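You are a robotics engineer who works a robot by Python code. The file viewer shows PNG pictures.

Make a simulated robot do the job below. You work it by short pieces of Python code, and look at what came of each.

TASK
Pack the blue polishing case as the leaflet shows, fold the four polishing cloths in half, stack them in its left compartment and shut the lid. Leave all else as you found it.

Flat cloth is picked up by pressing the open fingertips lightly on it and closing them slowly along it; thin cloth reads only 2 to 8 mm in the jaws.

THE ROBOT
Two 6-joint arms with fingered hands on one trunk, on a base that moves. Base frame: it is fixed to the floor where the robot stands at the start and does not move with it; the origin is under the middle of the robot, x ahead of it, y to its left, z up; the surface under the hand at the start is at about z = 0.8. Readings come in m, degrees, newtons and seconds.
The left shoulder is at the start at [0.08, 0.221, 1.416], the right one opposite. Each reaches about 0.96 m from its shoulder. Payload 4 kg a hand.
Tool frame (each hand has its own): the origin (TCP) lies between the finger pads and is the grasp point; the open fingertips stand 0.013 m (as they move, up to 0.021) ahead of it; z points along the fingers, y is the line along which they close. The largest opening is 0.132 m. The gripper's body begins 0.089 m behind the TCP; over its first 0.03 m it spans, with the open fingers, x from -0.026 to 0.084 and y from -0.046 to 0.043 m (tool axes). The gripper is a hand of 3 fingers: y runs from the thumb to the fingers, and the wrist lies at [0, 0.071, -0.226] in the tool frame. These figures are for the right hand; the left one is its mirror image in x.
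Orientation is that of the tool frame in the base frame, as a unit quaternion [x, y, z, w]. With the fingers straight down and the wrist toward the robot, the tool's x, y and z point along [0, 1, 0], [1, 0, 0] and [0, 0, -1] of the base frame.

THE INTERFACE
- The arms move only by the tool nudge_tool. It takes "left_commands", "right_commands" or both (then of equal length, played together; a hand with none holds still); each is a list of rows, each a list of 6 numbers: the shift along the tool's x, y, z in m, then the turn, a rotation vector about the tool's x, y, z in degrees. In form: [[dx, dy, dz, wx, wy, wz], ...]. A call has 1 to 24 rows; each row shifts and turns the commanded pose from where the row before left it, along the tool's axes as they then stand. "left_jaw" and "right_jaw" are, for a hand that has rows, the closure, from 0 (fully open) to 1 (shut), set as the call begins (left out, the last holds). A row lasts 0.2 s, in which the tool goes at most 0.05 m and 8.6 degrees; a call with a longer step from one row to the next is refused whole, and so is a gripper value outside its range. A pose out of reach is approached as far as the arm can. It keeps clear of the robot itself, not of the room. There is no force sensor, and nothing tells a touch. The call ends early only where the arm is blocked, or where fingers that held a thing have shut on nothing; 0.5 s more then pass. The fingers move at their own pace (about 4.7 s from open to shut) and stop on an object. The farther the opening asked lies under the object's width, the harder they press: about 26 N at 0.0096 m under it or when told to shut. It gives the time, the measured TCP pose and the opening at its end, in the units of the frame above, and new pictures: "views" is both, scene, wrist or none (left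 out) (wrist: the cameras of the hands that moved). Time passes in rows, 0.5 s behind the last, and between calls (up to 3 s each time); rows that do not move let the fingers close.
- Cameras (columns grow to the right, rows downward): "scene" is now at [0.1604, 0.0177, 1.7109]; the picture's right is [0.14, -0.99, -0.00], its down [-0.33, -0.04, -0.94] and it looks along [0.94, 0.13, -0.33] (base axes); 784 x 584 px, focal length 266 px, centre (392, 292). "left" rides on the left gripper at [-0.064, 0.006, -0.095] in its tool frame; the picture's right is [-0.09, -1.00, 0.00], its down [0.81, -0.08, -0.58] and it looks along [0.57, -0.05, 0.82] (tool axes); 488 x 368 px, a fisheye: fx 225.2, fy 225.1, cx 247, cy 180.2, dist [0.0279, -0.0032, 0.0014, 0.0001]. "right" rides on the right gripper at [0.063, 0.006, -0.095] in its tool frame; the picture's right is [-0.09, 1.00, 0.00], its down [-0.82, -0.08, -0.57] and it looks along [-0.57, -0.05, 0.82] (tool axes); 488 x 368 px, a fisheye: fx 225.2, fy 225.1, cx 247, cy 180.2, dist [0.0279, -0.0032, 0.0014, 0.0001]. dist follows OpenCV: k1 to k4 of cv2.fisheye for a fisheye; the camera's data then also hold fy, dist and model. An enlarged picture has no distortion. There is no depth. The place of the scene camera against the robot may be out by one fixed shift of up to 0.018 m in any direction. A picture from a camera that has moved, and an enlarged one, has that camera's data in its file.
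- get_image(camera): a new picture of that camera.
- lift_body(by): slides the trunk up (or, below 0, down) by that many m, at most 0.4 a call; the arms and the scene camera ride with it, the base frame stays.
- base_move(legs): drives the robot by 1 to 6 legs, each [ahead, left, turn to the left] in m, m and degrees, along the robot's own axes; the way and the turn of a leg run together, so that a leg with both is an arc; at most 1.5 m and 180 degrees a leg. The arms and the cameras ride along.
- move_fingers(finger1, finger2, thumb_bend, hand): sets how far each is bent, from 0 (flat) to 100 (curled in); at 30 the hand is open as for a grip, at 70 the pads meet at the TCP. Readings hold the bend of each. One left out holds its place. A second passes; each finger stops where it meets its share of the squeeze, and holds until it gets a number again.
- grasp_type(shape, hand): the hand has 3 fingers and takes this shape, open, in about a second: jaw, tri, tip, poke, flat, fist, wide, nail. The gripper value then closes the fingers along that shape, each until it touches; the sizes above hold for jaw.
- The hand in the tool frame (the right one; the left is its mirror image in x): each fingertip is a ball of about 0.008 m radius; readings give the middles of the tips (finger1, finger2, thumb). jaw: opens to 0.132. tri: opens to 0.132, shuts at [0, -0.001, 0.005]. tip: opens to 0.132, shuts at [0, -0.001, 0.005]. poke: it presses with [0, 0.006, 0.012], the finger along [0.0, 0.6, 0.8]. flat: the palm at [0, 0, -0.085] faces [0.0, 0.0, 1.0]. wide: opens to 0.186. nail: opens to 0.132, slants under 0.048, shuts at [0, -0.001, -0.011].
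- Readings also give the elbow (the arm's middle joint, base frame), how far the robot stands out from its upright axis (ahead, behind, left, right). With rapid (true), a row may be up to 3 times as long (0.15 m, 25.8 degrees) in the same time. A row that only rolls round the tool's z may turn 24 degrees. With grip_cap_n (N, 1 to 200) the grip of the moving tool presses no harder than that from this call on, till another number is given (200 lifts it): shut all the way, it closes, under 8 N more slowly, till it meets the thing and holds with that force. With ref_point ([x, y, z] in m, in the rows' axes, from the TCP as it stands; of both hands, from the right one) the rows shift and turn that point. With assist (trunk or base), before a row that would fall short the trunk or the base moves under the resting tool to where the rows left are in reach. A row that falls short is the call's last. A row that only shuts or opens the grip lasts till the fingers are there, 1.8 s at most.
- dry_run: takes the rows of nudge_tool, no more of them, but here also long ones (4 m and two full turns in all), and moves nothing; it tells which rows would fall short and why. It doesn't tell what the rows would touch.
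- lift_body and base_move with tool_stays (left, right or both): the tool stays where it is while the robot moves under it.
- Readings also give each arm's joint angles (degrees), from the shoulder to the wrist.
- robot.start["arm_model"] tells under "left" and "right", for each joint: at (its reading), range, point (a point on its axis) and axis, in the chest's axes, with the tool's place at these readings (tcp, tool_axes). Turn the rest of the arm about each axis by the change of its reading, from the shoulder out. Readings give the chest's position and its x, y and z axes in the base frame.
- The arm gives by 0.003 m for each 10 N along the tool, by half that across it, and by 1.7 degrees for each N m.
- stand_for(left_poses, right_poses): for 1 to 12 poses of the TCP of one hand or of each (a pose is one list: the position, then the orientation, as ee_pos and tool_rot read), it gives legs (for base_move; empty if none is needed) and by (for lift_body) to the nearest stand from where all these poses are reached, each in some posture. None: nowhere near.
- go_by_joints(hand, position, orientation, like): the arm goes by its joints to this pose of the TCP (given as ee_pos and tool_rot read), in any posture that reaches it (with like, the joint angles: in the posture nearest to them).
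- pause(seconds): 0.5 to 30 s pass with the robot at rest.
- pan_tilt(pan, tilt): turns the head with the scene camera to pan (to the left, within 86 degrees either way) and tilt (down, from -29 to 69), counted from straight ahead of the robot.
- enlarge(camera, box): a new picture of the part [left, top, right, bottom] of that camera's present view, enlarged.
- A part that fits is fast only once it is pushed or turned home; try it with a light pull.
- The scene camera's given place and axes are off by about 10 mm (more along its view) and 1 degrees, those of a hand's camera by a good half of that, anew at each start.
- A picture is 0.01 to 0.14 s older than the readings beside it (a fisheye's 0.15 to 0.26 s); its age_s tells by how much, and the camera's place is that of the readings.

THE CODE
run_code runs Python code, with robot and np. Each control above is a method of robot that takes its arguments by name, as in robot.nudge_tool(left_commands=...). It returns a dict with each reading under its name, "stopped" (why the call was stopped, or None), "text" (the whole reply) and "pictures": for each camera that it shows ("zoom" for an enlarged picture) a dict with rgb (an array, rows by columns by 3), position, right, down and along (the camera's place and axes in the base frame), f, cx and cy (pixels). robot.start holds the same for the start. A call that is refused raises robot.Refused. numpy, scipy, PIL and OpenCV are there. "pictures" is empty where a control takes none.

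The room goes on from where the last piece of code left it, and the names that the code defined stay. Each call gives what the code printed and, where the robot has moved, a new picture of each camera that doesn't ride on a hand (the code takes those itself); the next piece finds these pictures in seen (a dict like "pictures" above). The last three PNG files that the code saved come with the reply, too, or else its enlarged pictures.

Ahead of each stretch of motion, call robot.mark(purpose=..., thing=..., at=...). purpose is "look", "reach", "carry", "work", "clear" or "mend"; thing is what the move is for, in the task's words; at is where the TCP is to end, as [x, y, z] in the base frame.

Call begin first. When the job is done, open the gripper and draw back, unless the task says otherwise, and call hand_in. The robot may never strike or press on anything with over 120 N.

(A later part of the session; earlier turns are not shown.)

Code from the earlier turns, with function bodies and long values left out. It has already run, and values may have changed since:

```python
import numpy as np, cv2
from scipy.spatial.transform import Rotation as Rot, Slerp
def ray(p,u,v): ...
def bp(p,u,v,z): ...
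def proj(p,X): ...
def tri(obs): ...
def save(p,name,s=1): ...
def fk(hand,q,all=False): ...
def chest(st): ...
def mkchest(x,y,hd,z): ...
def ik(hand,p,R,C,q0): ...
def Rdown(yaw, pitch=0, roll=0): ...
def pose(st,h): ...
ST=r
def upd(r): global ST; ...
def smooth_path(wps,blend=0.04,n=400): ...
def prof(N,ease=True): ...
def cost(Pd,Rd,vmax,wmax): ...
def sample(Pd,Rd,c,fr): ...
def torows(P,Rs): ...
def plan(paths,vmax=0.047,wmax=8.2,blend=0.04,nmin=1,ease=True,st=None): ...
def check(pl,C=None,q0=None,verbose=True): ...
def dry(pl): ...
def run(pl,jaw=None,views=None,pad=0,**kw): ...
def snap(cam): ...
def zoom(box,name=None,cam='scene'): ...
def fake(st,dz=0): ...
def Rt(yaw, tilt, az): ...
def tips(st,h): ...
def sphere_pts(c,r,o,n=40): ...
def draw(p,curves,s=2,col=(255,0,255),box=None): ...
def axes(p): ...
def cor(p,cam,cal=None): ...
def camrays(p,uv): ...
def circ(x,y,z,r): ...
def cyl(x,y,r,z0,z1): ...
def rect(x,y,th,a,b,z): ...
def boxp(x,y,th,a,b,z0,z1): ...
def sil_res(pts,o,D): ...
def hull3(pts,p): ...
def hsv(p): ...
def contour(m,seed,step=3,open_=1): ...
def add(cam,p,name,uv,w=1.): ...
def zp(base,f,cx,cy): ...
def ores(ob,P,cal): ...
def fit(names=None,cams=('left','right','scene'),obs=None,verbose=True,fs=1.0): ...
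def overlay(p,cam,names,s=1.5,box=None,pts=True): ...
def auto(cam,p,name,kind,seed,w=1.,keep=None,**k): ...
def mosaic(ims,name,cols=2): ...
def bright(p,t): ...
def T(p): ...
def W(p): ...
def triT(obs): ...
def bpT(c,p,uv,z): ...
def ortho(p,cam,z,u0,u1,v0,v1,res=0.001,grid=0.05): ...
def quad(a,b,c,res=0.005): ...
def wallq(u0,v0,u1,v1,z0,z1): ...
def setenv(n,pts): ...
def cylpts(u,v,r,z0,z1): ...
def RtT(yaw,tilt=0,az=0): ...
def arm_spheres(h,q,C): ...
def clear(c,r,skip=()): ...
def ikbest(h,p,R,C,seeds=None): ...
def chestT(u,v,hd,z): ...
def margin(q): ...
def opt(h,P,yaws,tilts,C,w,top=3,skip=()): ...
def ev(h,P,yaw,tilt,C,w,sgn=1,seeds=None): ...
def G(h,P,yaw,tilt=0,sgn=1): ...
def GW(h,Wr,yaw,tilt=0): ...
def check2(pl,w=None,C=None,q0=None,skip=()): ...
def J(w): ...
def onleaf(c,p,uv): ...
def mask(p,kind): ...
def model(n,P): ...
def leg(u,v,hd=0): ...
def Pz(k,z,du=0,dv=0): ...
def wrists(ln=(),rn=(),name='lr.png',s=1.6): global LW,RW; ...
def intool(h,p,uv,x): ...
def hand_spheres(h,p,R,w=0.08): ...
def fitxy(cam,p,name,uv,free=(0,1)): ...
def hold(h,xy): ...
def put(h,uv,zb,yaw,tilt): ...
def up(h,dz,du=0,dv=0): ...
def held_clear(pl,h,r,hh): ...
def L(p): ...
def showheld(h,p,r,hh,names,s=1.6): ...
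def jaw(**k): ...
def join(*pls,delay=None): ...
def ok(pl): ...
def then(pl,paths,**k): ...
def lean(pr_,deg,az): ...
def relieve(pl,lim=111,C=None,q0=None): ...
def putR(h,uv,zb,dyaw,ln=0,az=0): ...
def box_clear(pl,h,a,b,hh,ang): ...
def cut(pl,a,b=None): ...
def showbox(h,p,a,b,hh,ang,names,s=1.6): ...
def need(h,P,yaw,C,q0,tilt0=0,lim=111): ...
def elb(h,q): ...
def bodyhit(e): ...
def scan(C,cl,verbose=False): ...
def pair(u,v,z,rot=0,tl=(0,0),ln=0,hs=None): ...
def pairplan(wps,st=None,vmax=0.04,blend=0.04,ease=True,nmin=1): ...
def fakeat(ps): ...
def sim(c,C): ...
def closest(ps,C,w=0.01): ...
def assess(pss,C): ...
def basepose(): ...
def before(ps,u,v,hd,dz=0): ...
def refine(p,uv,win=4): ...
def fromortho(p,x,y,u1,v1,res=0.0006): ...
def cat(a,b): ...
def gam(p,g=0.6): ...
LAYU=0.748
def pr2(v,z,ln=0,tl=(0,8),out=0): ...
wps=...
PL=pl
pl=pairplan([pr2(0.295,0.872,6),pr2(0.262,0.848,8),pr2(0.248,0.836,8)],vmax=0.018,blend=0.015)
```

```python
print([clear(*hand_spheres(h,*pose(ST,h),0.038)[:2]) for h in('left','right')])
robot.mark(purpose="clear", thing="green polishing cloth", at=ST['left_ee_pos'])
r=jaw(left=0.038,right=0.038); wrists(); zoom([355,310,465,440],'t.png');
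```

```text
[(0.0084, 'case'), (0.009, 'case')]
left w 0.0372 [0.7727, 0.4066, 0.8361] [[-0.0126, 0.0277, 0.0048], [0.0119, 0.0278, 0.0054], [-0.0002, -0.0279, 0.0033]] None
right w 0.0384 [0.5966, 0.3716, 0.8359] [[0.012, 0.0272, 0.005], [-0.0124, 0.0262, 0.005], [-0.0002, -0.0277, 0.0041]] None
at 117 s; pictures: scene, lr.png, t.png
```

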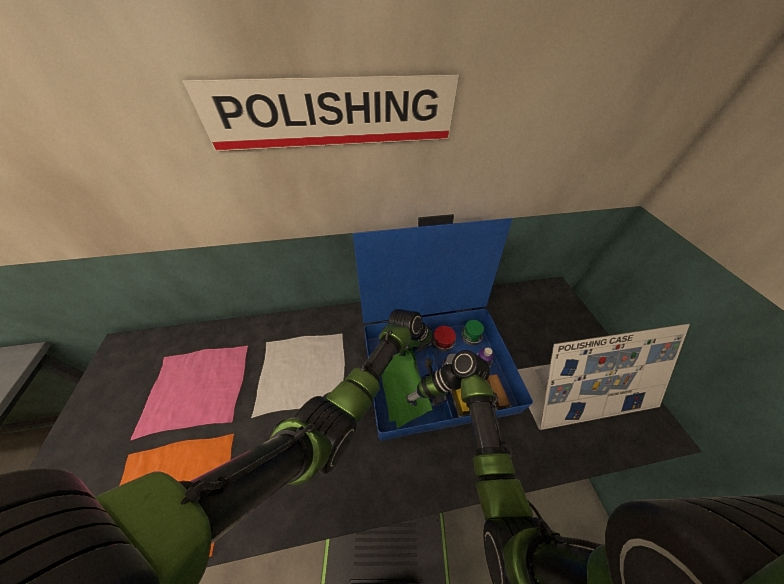

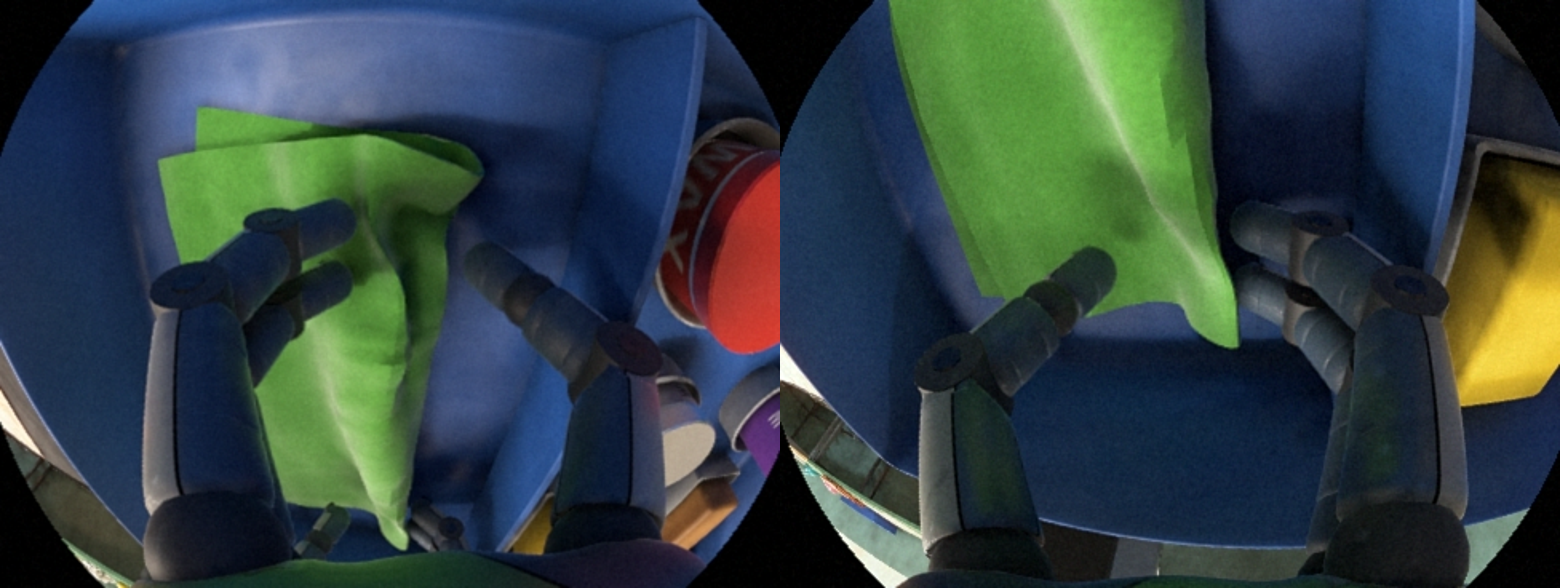

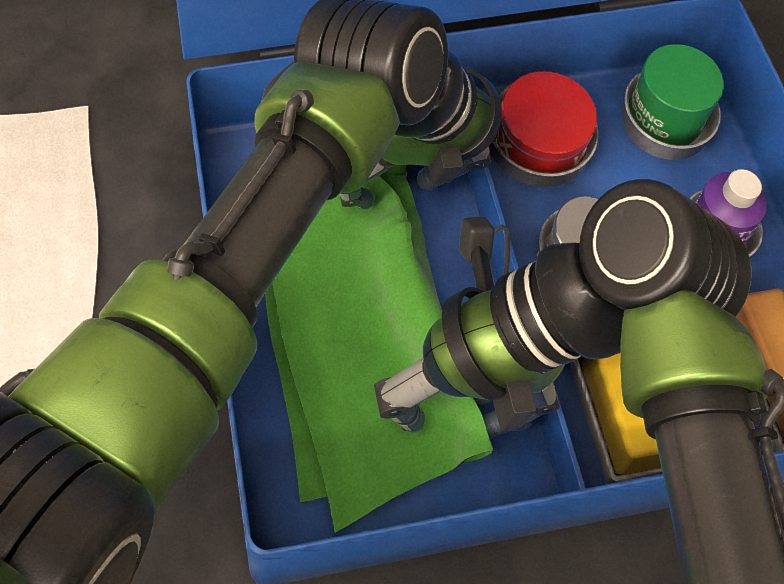

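```python
LW=snap('left');RW=snap('right'); zz=zoom([355,310,465,440])
mosaic([ortho(LW,'left',0.811,0.57,0.94,0.16,0.42,0.0006),ortho(RW,'right',0.811,0.57,0.94,0.16,0.42,0.0006),ortho(zz,'scene',0.811,0.57,0.94,0.16,0.42,0.0006)],'t.png',3)
pa=zoom([85,50,325,290],None,'left'); save(gam(pa,0.8),'t2.png',1.6)
```

```text
at 117 s; pictures: t.png, t2.png
```

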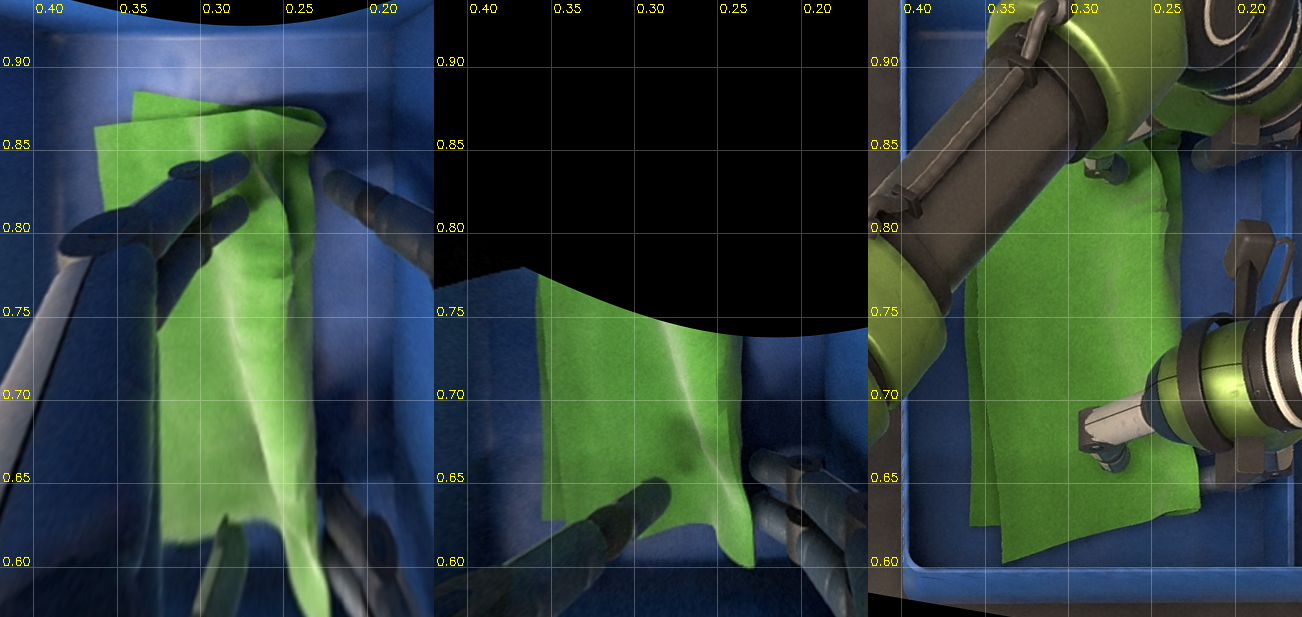

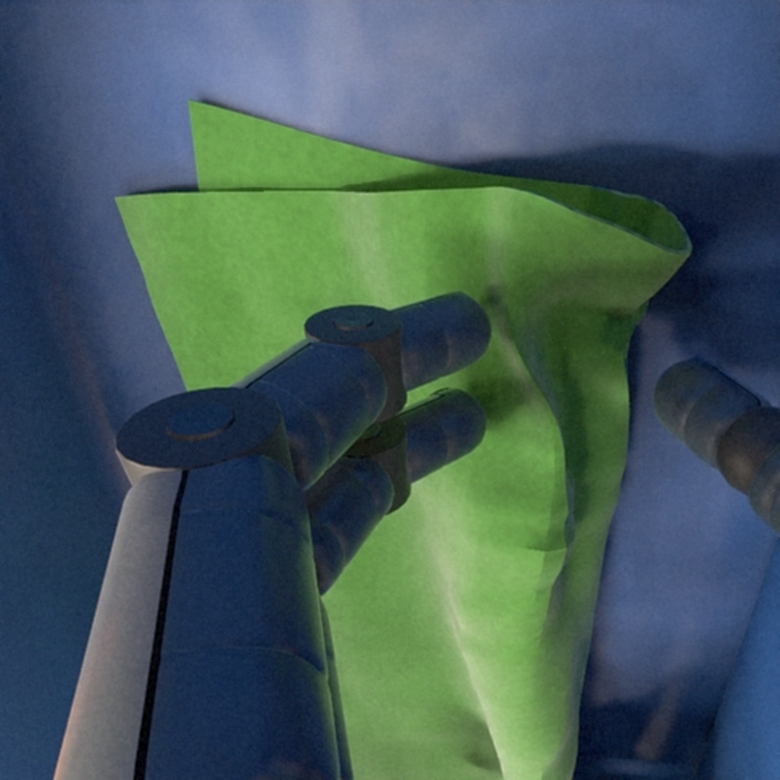

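```python
def two(nr,fr,z,rot=0):
    z=np.broadcast_to(z,2); return {'right':G('right',(*nr,z[0]),-90+rot,0),'left':G('left',(*fr,z[1]),90+rot,0)}
NRp,FRp=(0.65,0.298),(0.822,0.312)
pl=pairplan([two((0.655,0.262),(0.83,0.268),0.855),two(NRp,FRp,0.85),two(NRp,FRp,0.832)],vmax=0.02,blend=0.012)
pl=cat(pl,pairplan([two(NRp,FRp,0.8215)],st=fakeat(two(NRp,FRp,0.832)),vmax=0.005))
o=check2(pl)
if ok(pl):
    robot.mark(purpose="mend", thing="green polishing cloth (square the fold)", at=L(pl['left'][0][-1]))
    r=run(pl,pad=2); wrists()
```

```text
left rows 10 maxerr 0.00 at 6 qmin [-30.  18.   0.  58.  24. -70. 110.] qmax [-20.  26.   0.  70.  37. -59. 119.] qend [-20.  19.   0.  65.  37. -67. 110.] maxstep 6.0 elbow end [0.41 0.64 1.12] elbow zmin 1.12
right rows 10 maxerr 0.00 at 3 qmin [-15.  -8.   0.  97.  40. -97.  85.] qmax [ -2.  -6.   0. 103.  47. -87.  97.] qend [-15.  -7.   0.  98.  40. -87.  94.] maxstep 5.0 elbow end [0.27 0.25 1.08] elbow zmin 1.08
    left hand clear (0.0088, 'case', 0) arm clear (0.0753, 'case', 10)
    right hand clear (0.0087, 'case', 0) arm clear (0.0782, 'case', 10)
    between arms 0.045 at 0
left [0.745  0.4671 0.8217] err mm [0.1 0.1 0.2] deg 0.0 w 0.0374 q [-20.6, 18.3, 0.0, 66.7, 37.1, -67.0, 110.8]
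right [0.579  0.4196 0.8227] err mm [-0.   0.   1.2] deg 0.1 w 0.0386 q [-15.3, -8.0, 0.0, 98.6, 39.8, -86.7, 94.5]
at 120 s; pictures: scene, lr.png
```

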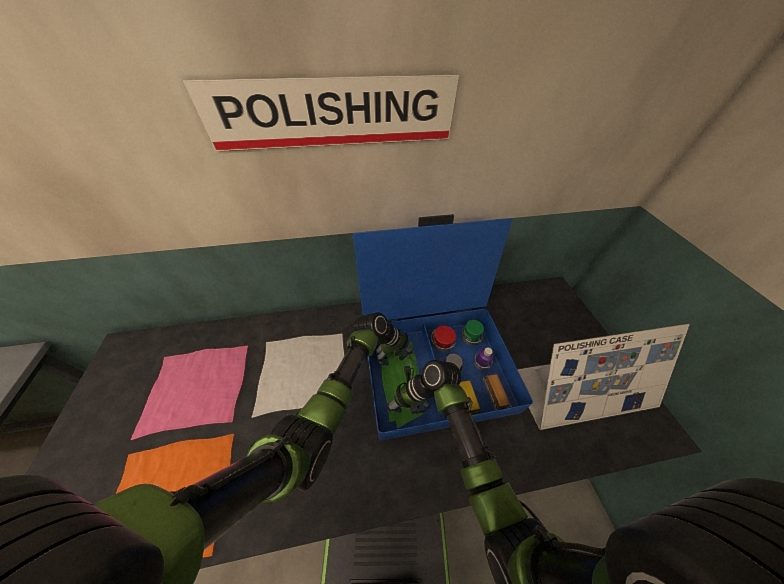

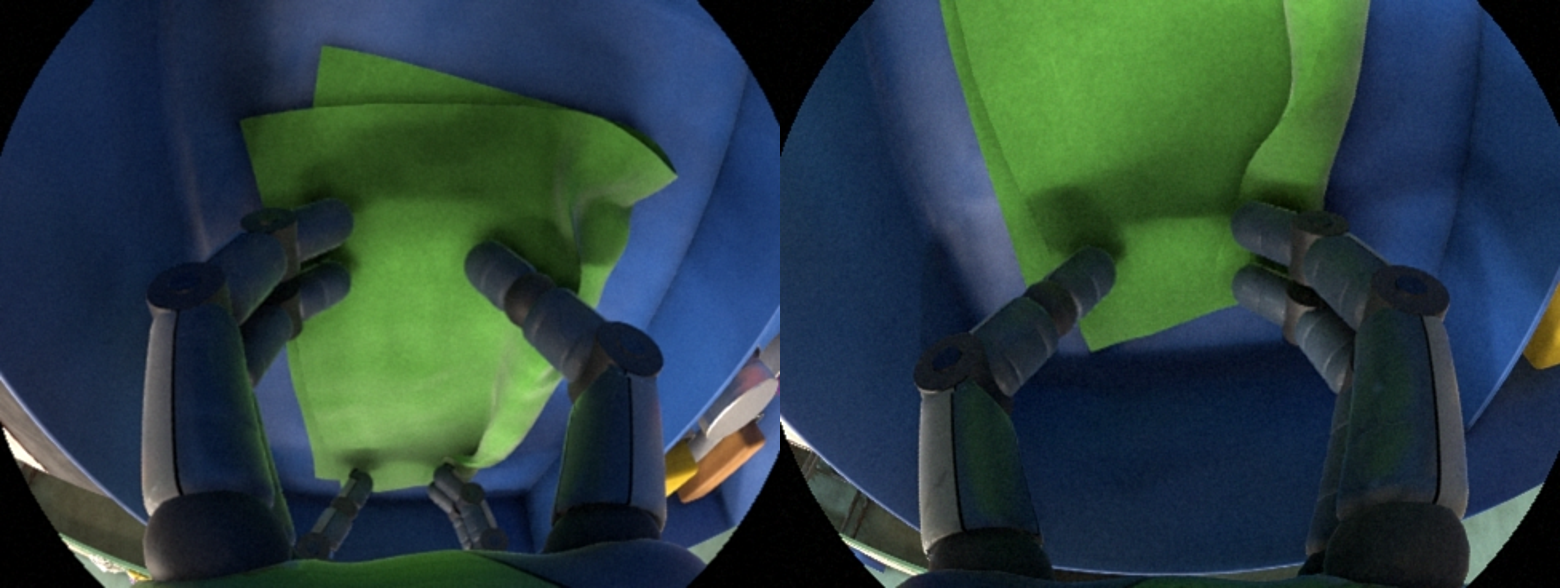

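```python
def rigid(ang,c=(0.75,0.235),du=0,dv=0,dz=(0,0)):
    Rz=Rot.from_euler('z',ang,degrees=True).as_matrix(); c3=W((*c,0)); out={}
    for h,z in zip(('right','left'),dz):
        P,R=pose(ST,h); out[h]=(c3+Rz@(P-c3)+W((du,dv,z)),Rz@R)
    return out
def view3(z=0.811,name='t.png',res=0.0006):
    global LW,RW,zz
    LW=snap('left');RW=snap('right'); sc=snap('scene'); uv=proj(cor(sc,'scene'),np.array([W((u,v,z)) for u in(0.57,0.94) for v in(0.16,0.42)]))
    zz=zoom([*(uv.min(0)-3),*(uv.max(0)+3)])
    mosaic([ortho(LW,'left',z,0.57,0.94,0.16,0.42,res),ortho(RW,'right',z,0.57,0.94,0.16,0.42,res),ortho(zz,'scene',z,0.57,0.94,0.16,0.42,res)],name,3)
view3(name='t0.png')
pl=pairplan([rigid(-5,dz=(0.0005,0))],vmax=0.004)
r=run(pl,pad=1); view3()
```

```text
left [0.7525 0.4626 0.8213] err mm [-0.1  0.7 -0.4] deg 0.3 w 0.0374 q [-20.5, 21.0, 0.0, 62.8, 38.3, -69.0, 106.0]
right [0.5828 0.4294 0.8227] err mm [-0.3  0.3 -0.5] deg 0.4 w 0.0389 q [-16.9, -7.7, 0.0, 98.4, 39.3, -82.9, 99.7]
at 121 s; pictures: scene, t0.png, t.png
```

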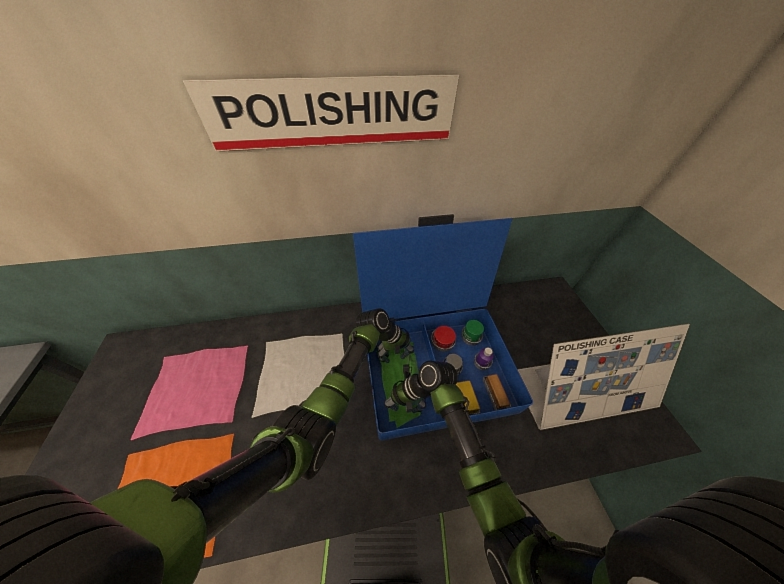

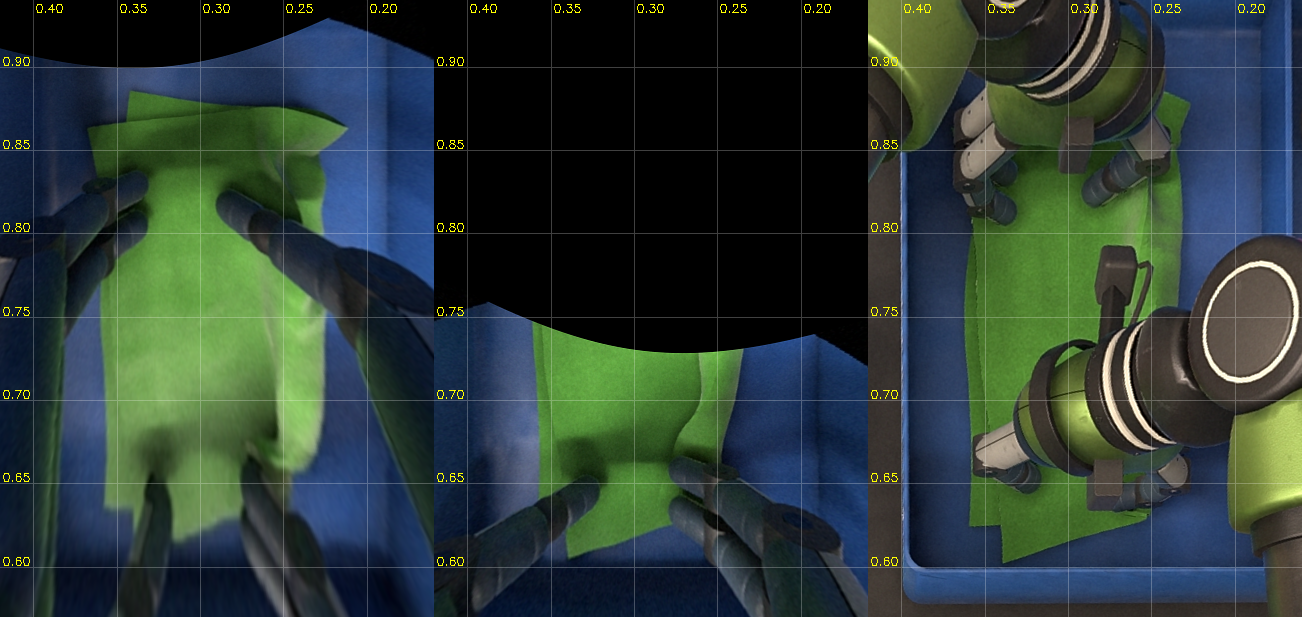

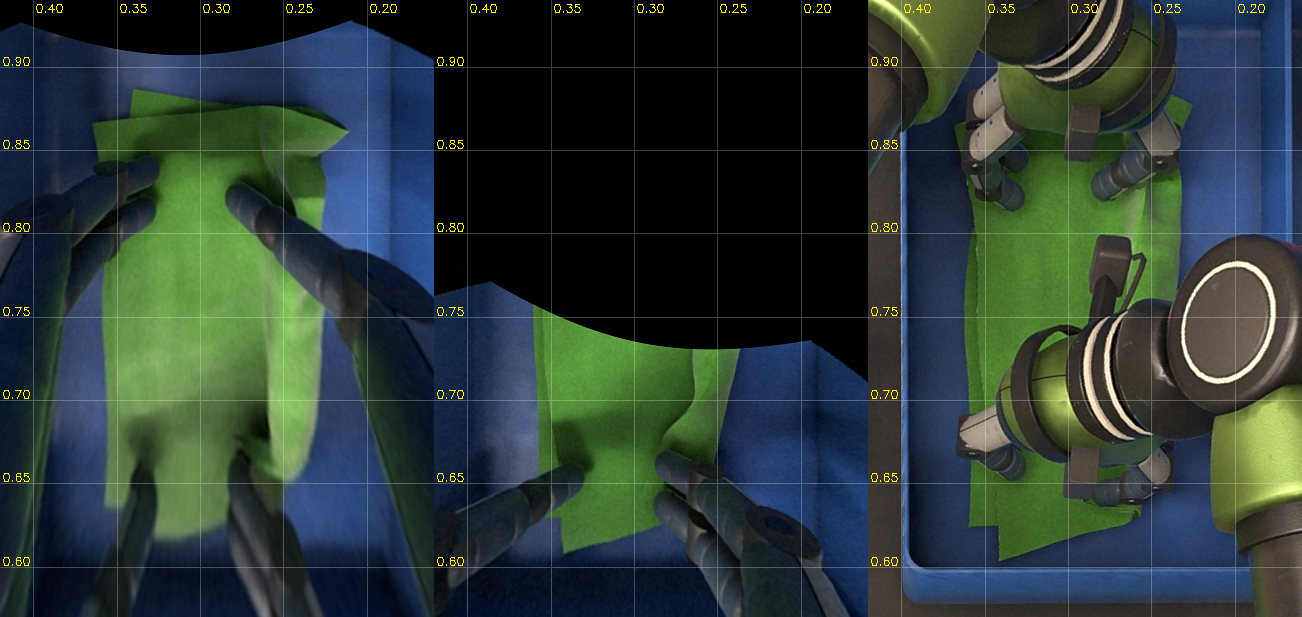

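```python
pa=zoom([190,0,400,230],None,'right'); pb=zoom([230,200,380,330],None,'left'); 
sc=snap('scene'); uv=proj(cor(sc,'scene'),W((0.64,0.28,0.82))); pc=zoom([uv[0]-24,uv[1]-18,uv[0]+24,uv[1]+18])
mosaic([cv2.resize(gam(pa,0.8),None,fx=1.3,fy=1.3),cv2.resize(gam(pb,0.8),None,fx=1.3,fy=1.3)],'t.png'); save(gam(pc,0.8),'t2.png')
```

```text
at 121 s; pictures: t.png, t2.png
```

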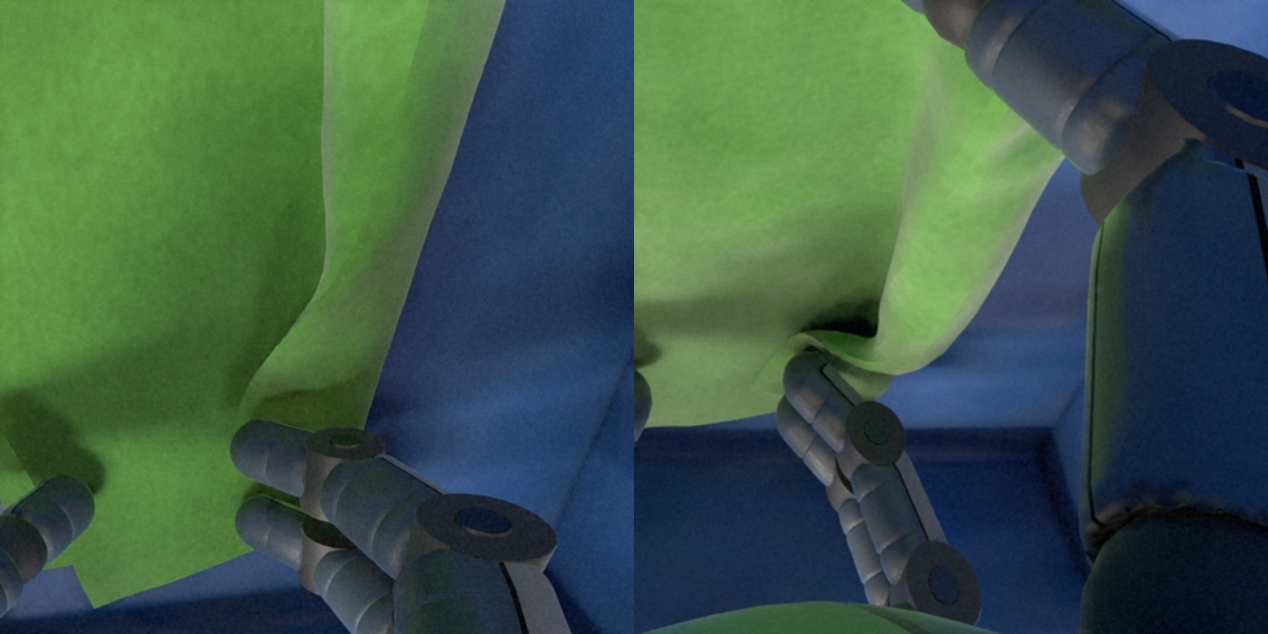

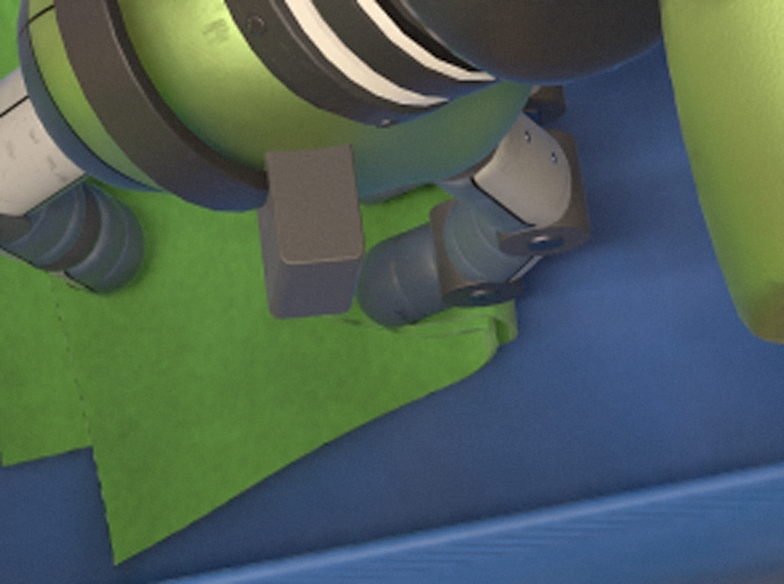

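```python
pr=plan({'right':[up('right',0.002,0,-0.03),up('right',0.012,0,-0.05),up('right',0.04,0,-0.052)]},vmax=0.01,blend=0.008)
pll=plan({'left':[up('left',-0.002)]},vmax=0.002)
pl=join(pr,pll); o=check2(pl)
if ok(pl):
    r=run(pl,pad=1); view3(); wrists()
```

```text
right rows 10 maxerr 0.00 at 8 qmin [-17.  -8.   0.  97.  39. -94.  95.] qmax [ -8.  -7.   0. 105.  40. -83. 100.] qend [ -8.  -8.   0. 105.  40. -94.  97.] maxstep 2.0 elbow end [0.26 0.25 1.08] elbow zmin 1.08
left rows 10 maxerr 0.00 at 0 qmin [-20.  22.   0.  61.  39. -69. 105.] qmax [-20.  22.   0.  61.  39. -68. 105.] qend [-20.  22.   0.  61.  39. -68. 105.] maxstep 0.0 elbow end [0.43 0.64 1.13] elbow zmin 1.13
    right hand clear (0.0248, 'case', 7) arm clear (0.0815, 'case', 0)
    left hand clear (0.0205, 'case', 2) arm clear (0.0698, 'lid', 2)
    between arms 0.052 at 1
right [0.5935 0.3783 0.8623] err mm [ 0.5 -0.1 -0.4] deg 0.0 w 0.0386 q [-7.8, -8.3, 0.0, 105.5, 40.1, -93.7, 96.9]
left [0.7526 0.4623 0.82  ] err mm [ 0.1 -0.3  0.7] deg 0.1 w 0.0382 q [-20.5, 21.1, 0.0, 62.4, 38.4, -68.8, 105.9]
at 124 s; pictures: scene, t.png, lr.png
```

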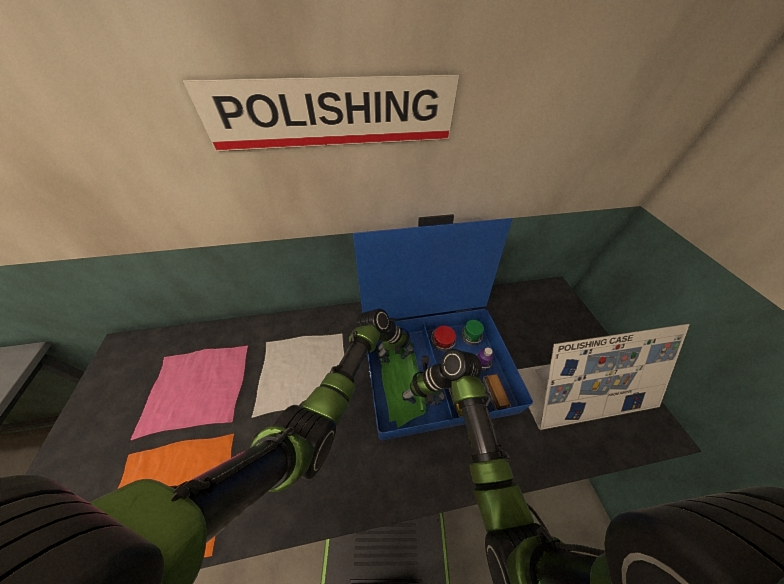

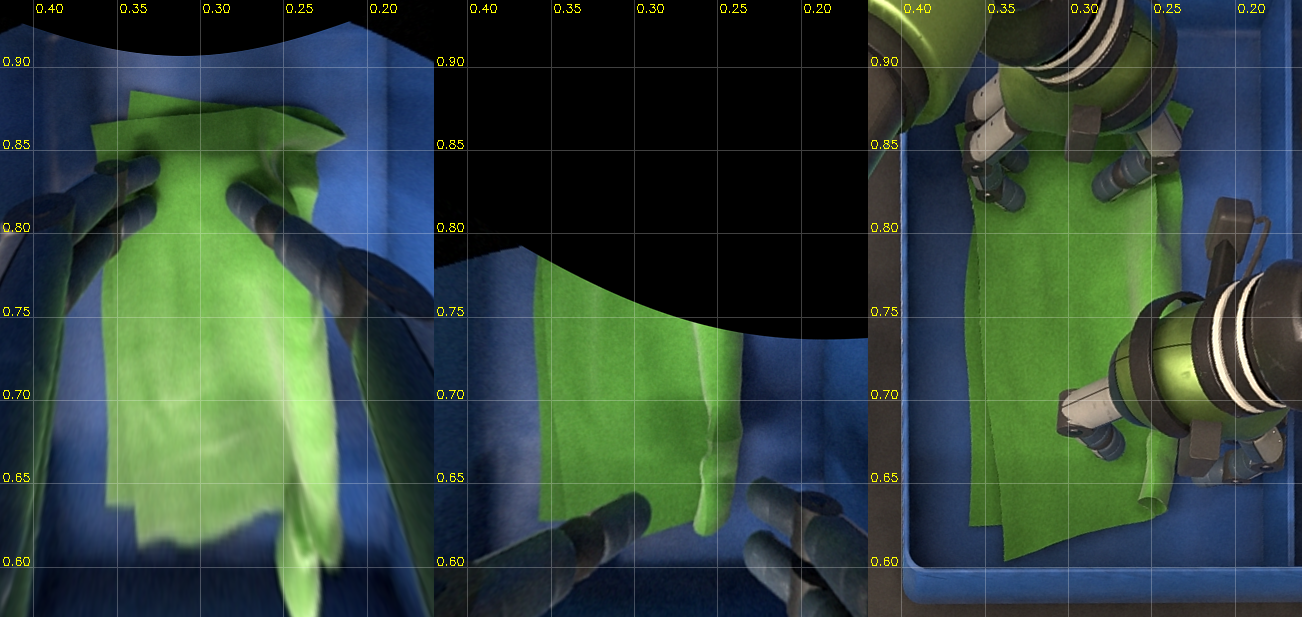

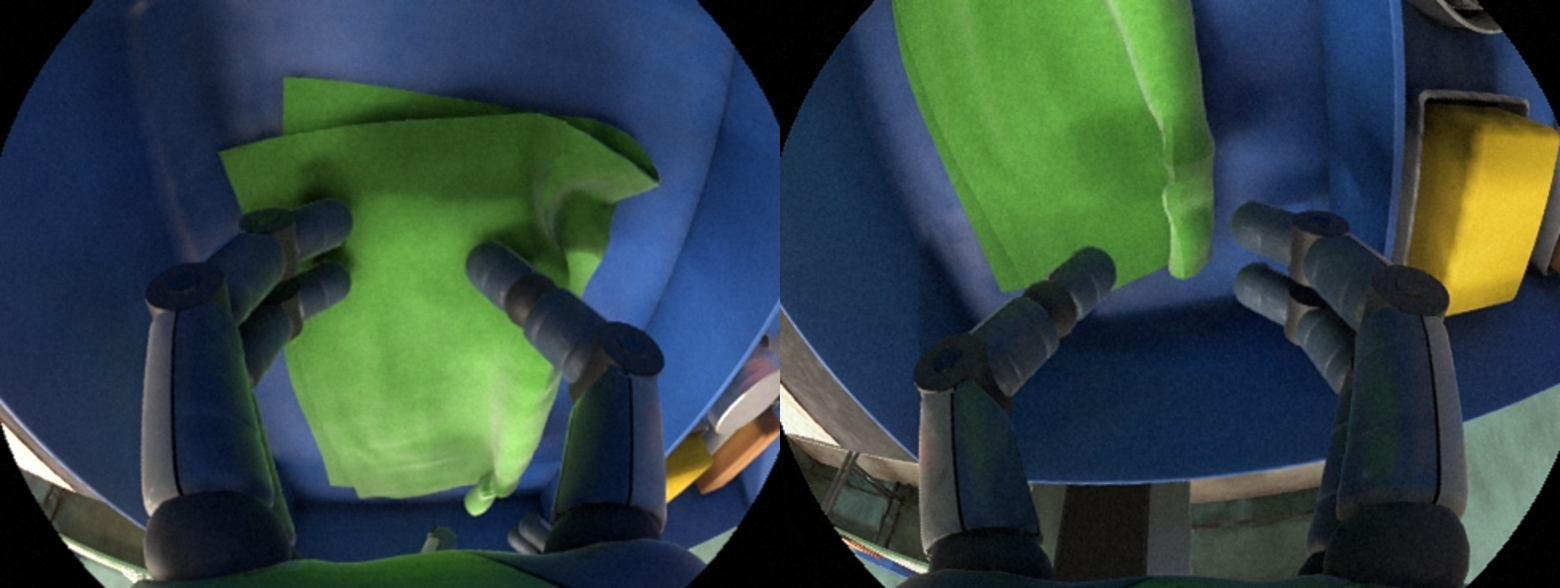

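```python
NRp=(0.652,0.308)
pr=plan({'right':[up('right',0.012,0,0.01),G('right',(*NRp,0.872),-90,0),G('right',(*NRp,0.832),-90,0)]},vmax=0.022,blend=0.012)
pr=then(pr,{'right':[G('right',(*NRp,0.8195),-90,0)]},vmax=0.005)
o=check2(pr)
if ok(pr):
    r=run(pr,jaw={'right':J(0.024)},pad=1)
    pl=pairplan([{'left':up('left',-0.0005,0.008,-0.008),'right':up('right',-0.0005,0.008,0.008)}],vmax=0.004)
    r=run(pl,pad=1); view3(); wrists()
```

```text
right rows 10 maxerr 0.00 at 5 qmin [-17.  -8.   0.  97.  40. -94.  95.] qmax [ -8.  -7.   0. 106.  40. -85. 101.] qend [-17.  -7.   0.  97.  40. -85.  95.] maxstep 3.0 elbow end [0.27 0.25 1.08] elbow zmin 1.08
    right hand clear (0.0304, 'case', 5) arm clear (0.0777, 'case', 10)
    between arms 0.053 at 4
right [0.5792 0.4301 0.8204] err mm [0.2 0.3 0.9] deg 0.2 w 0.0242 q [-17.1, -7.5, 0.0, 97.7, 39.7, -85.3, 95.6]
left [0.7617 0.4558 0.8198] err mm [-0.2 -0.1  0.3] deg 0.3 w 0.0379 q [-20.8, 23.3, 0.0, 58.8, 38.8, -67.6, 105.2]
right [0.585  0.4392 0.8202] err mm [-0.5 -0.3  0.3] deg 0.1 w 0.024 q [-18.2, -6.1, 0.0, 96.3, 39.7, -84.6, 96.4]
at 128 s; pictures: scene, t.png, lr.png
```

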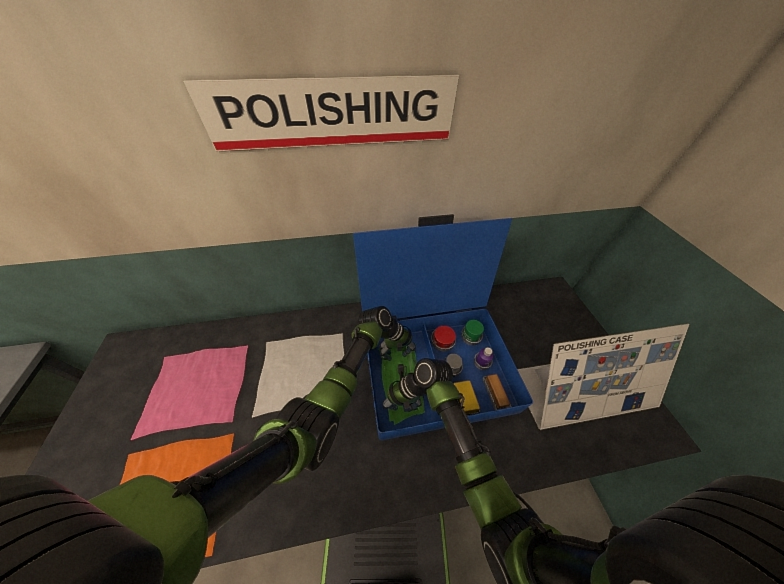

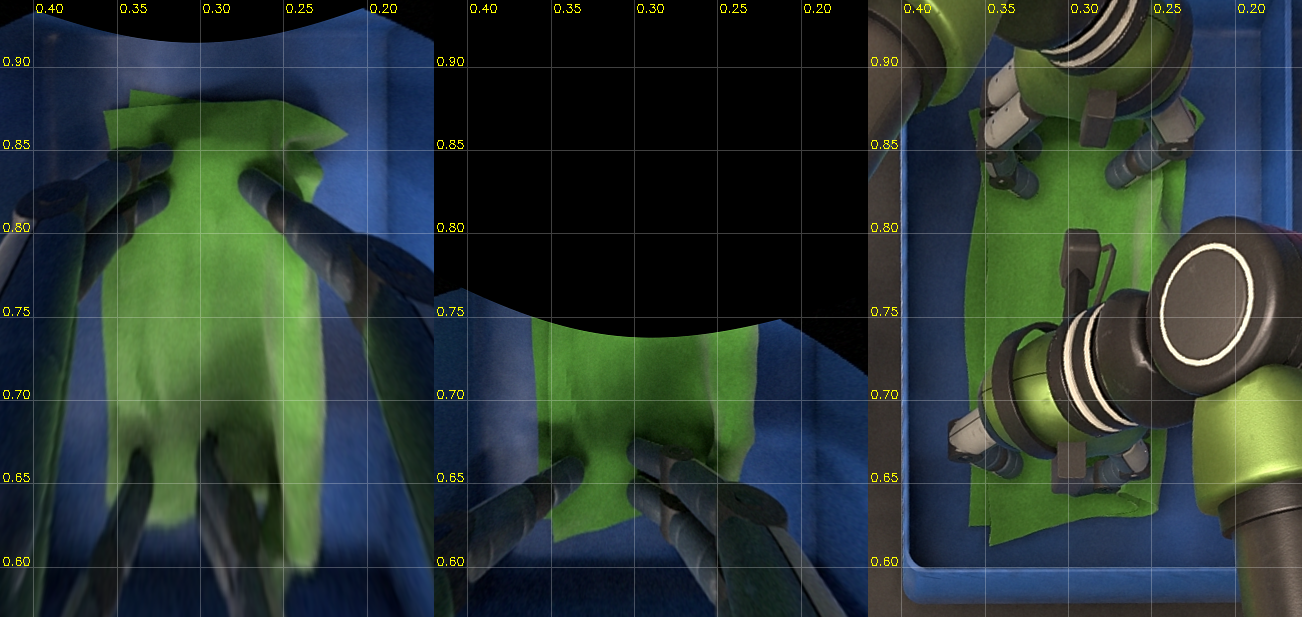

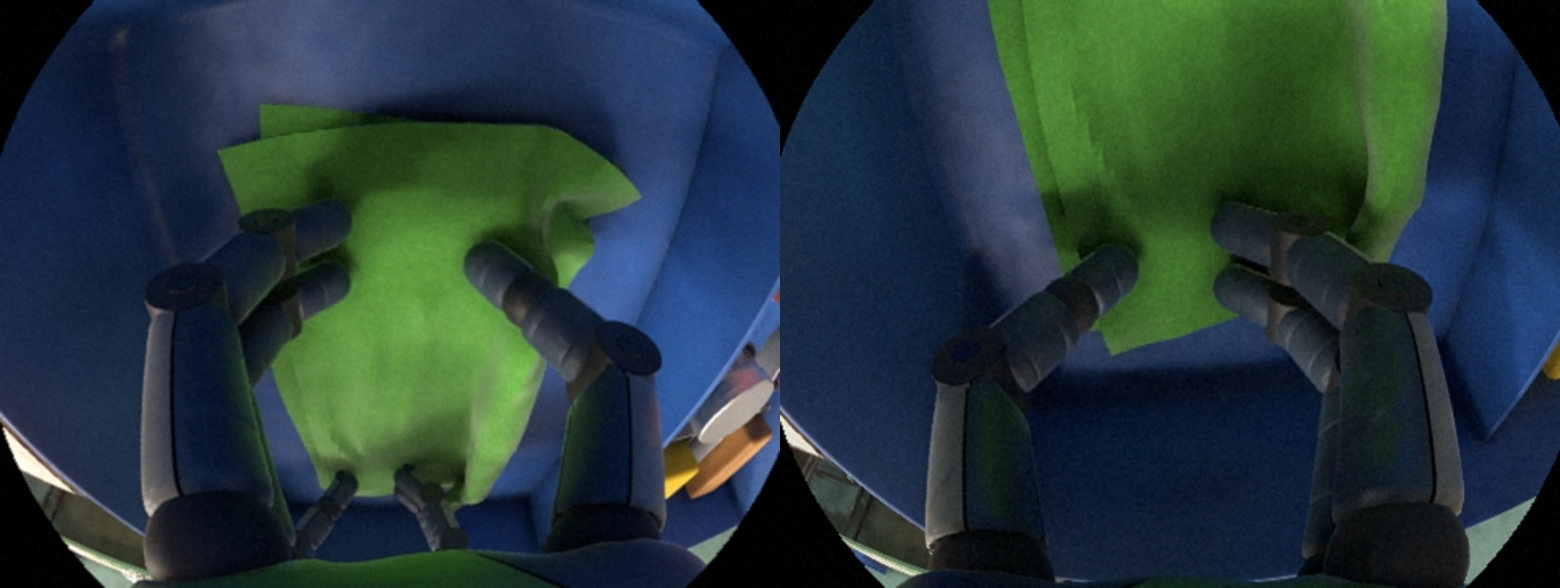

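```python
a_=up('left',0,0.009,-0.012); a_=(a_[0],Rot.from_euler('z',-3,degrees=True).as_matrix()@a_[1])
pl=pairplan([{'left':a_,'right':up('right',0,0.010,0.011)}],vmax=0.004); o=check2(pl)
r=run(pl)
pl=pairplan([{'left':up('left',0.05,-0.01,0),'right':up('right',0.05,-0.003,-0.004)}],vmax=0.018)
r=run(pl,pad=1); view3(); wrists()
```

```text
left rows 5 maxerr 0.00 at 3 qmin [-21.  24.   0.  51.  39. -67. 101.] qmax [-21.  28.   0.  57.  40. -67. 105.] qend [-21.  28.   0.  51.  40. -67. 101.] maxstep 2.0 elbow end [0.46 0.63 1.15] elbow zmin 1.13
right rows 5 maxerr 0.00 at 4 qmin [-20.  -5.   0.  94.  40. -85.  96.] qmax [-18.  -4.   0.  95.  40. -84.  98.] qend [-20.  -4.   0.  94.  40. -84.  98.] maxstep 0.0 elbow end [0.29 0.26 1.08] elbow zmin 1.08
    left hand clear (0.0056, 'lid', 5) arm clear (0.0494, 'lid', 5)
    right hand clear (0.0126, 'case', 5) arm clear (0.0826, 'case', 0)
    between arms 0.058 at 1
left [0.7733 0.4461 0.8197] err mm [ 0.4  0.3 -0.1] deg 0.5 w 0.0391 q [-21.3, 26.9, 0.0, 53.2, 39.5, -67.6, 101.5]
right [0.5928 0.4518 0.8206] err mm [ 0.1 -0.1  0.4] deg 0.2 w 0.0233 q [-19.6, -4.4, 0.0, 94.7, 39.6, -83.7, 97.6]
left [0.7635 0.444  0.8691] err mm [ 0.  -0.1 -0.6] deg 0.1 w 0.0384 q [-21.9, 23.2, 0.0, 67.5, 37.3, -75.6, 108.8]
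right [0.5908 0.4471 0.8695] err mm [ 0.2 -0.2 -1.1] deg 0.0 w 0.025 q [-19.1, -5.3, 0.0, 103.8, 39.4, -90.3, 102.4]
at 131 s; pictures: scene, t.png, lr.png
```

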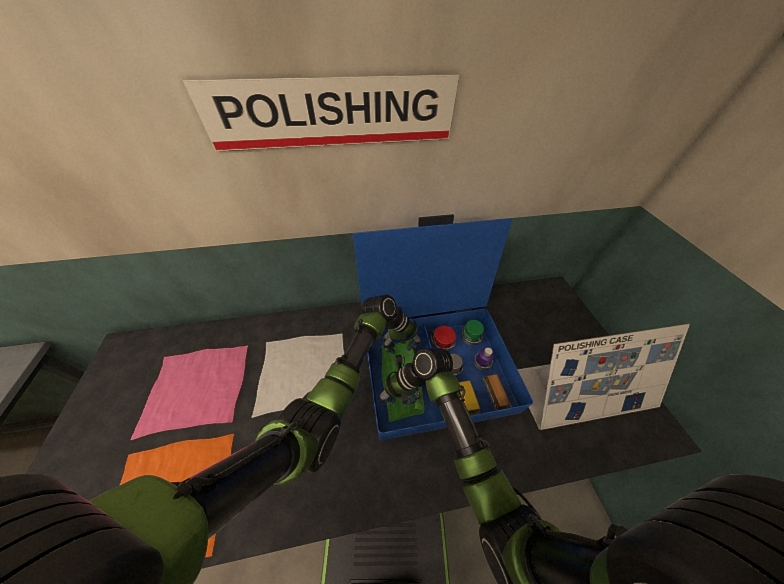

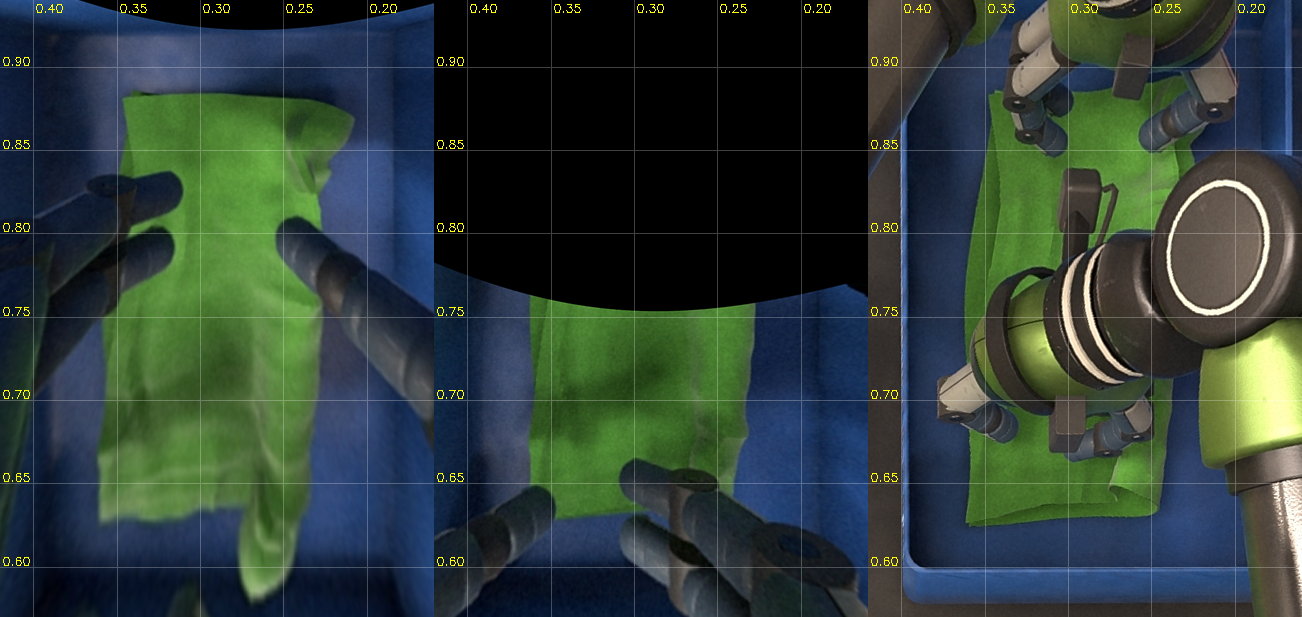

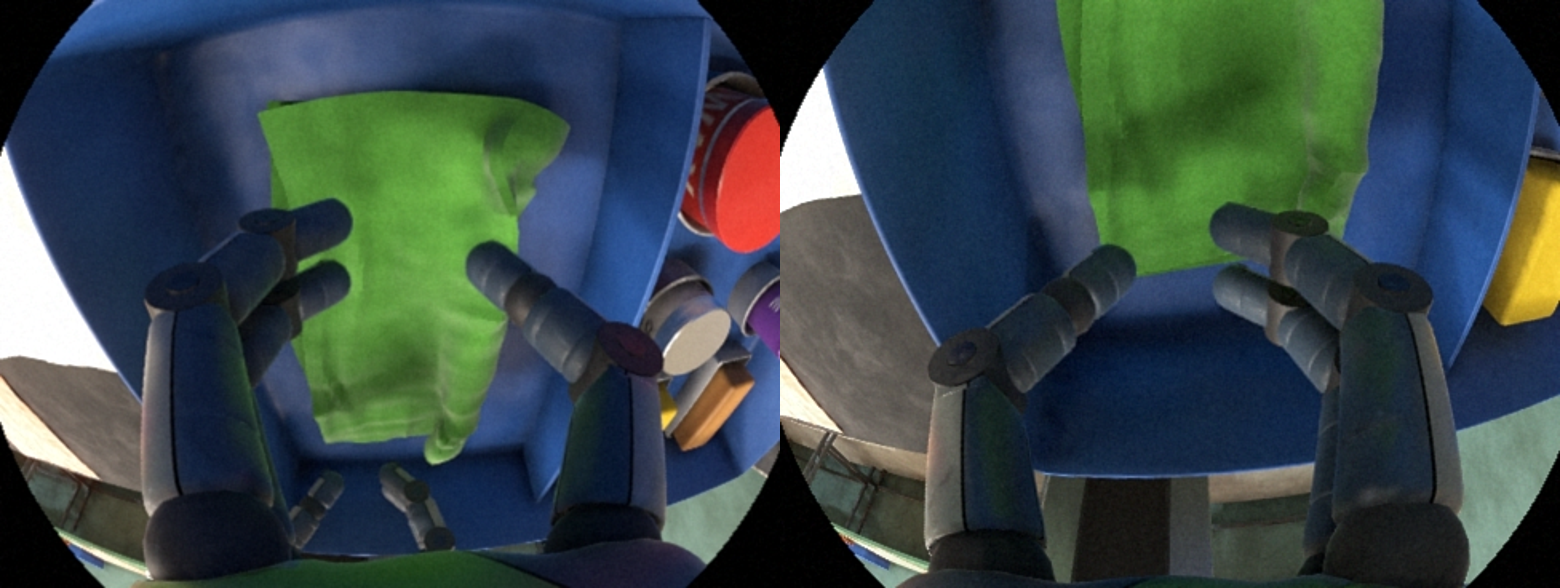

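```python
HS=0.092
A=(0.28,0.695,-10)
ps=before(pair(0.75,0.63,0.935,rot=-2.5,tl=(0,5)),*A); print({h:T(ps[h][0]) for h in ps})
pl=pairplan([{h:up(h,0.03) for h in ps},ps],vmax=0.03,blend=0.02); o=check2(pl,{'left':0.06,'right':0.06})
if ok(pl):
    robot.mark(purpose="reach", thing="white polishing cloth", at=L(pair(0.838,0.63,0.815)['left'][0]))
    r=run(pl,jaw={'left':J(0.06),'right':J(0.06)})
    view3(0.811,'t.png')
    if not r['stopped']:
        r=upd(robot.base_move(legs=[leg(*A)])); print(r['stopped'],T(ST['robot x, y, heading'][:2]+[0]),ST['robot x, y, heading'],T(ST['left_ee_pos']),T(ST['right_ee_pos']))
    wrists()
```

```text
{'right': array([0.6612, 0.3625, 0.935 ]), 'left': array([0.8451, 0.3548, 0.935 ])}
left rows 5 maxerr 0.00 at 5 qmin [-22.  16.   0.  66.  35. -84. 108.] qmax [-15.  24.   0.  89.  37. -75. 114.] qend [-15.  16.   0.  89.  35. -84. 114.] maxstep 6.0 elbow end [0.4  0.66 1.11] elbow zmin 1.11
right rows 5 maxerr 0.00 at 4 qmin [-26.  -5.   0. 103.  38. -94. 102.] qmax [-19.  -3.   0. 112.  39. -90. 116.] qend [-26.  -3.   0. 112.  38. -94. 116.] maxstep 4.0 elbow end [0.29 0.26 1.08] elbow zmin 1.08
    left hand clear (0.0246, 'lid', 0) arm clear (0.0686, 'lid', 0)
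    right hand clear (0.018, 'case', 3) arm clear (0.1277, 'case', 0)
    between arms 0.052 at 1
left [0.7591 0.5146 0.9348] err mm [-0.1  1.1 -0.2] deg 0.2 w 0.0598 q [-15.5, 15.3, 0.0, 89.7, 34.9, -84.0, 114.1]
right [0.5774 0.4855 0.9352] err mm [0.  0.5 0.2] deg 0.2 w 0.059 q [-25.9, -3.9, 0.0, 113.4, 37.5, -93.4, 116.2]
None [0.2801 0.6941 0.    ] [0.1387, 0.7355, 1.9] [0.841  0.6252 0.9348] [0.6567 0.6315 0.9355]
at 135 s; pictures: scene, t.png, lr.png
```

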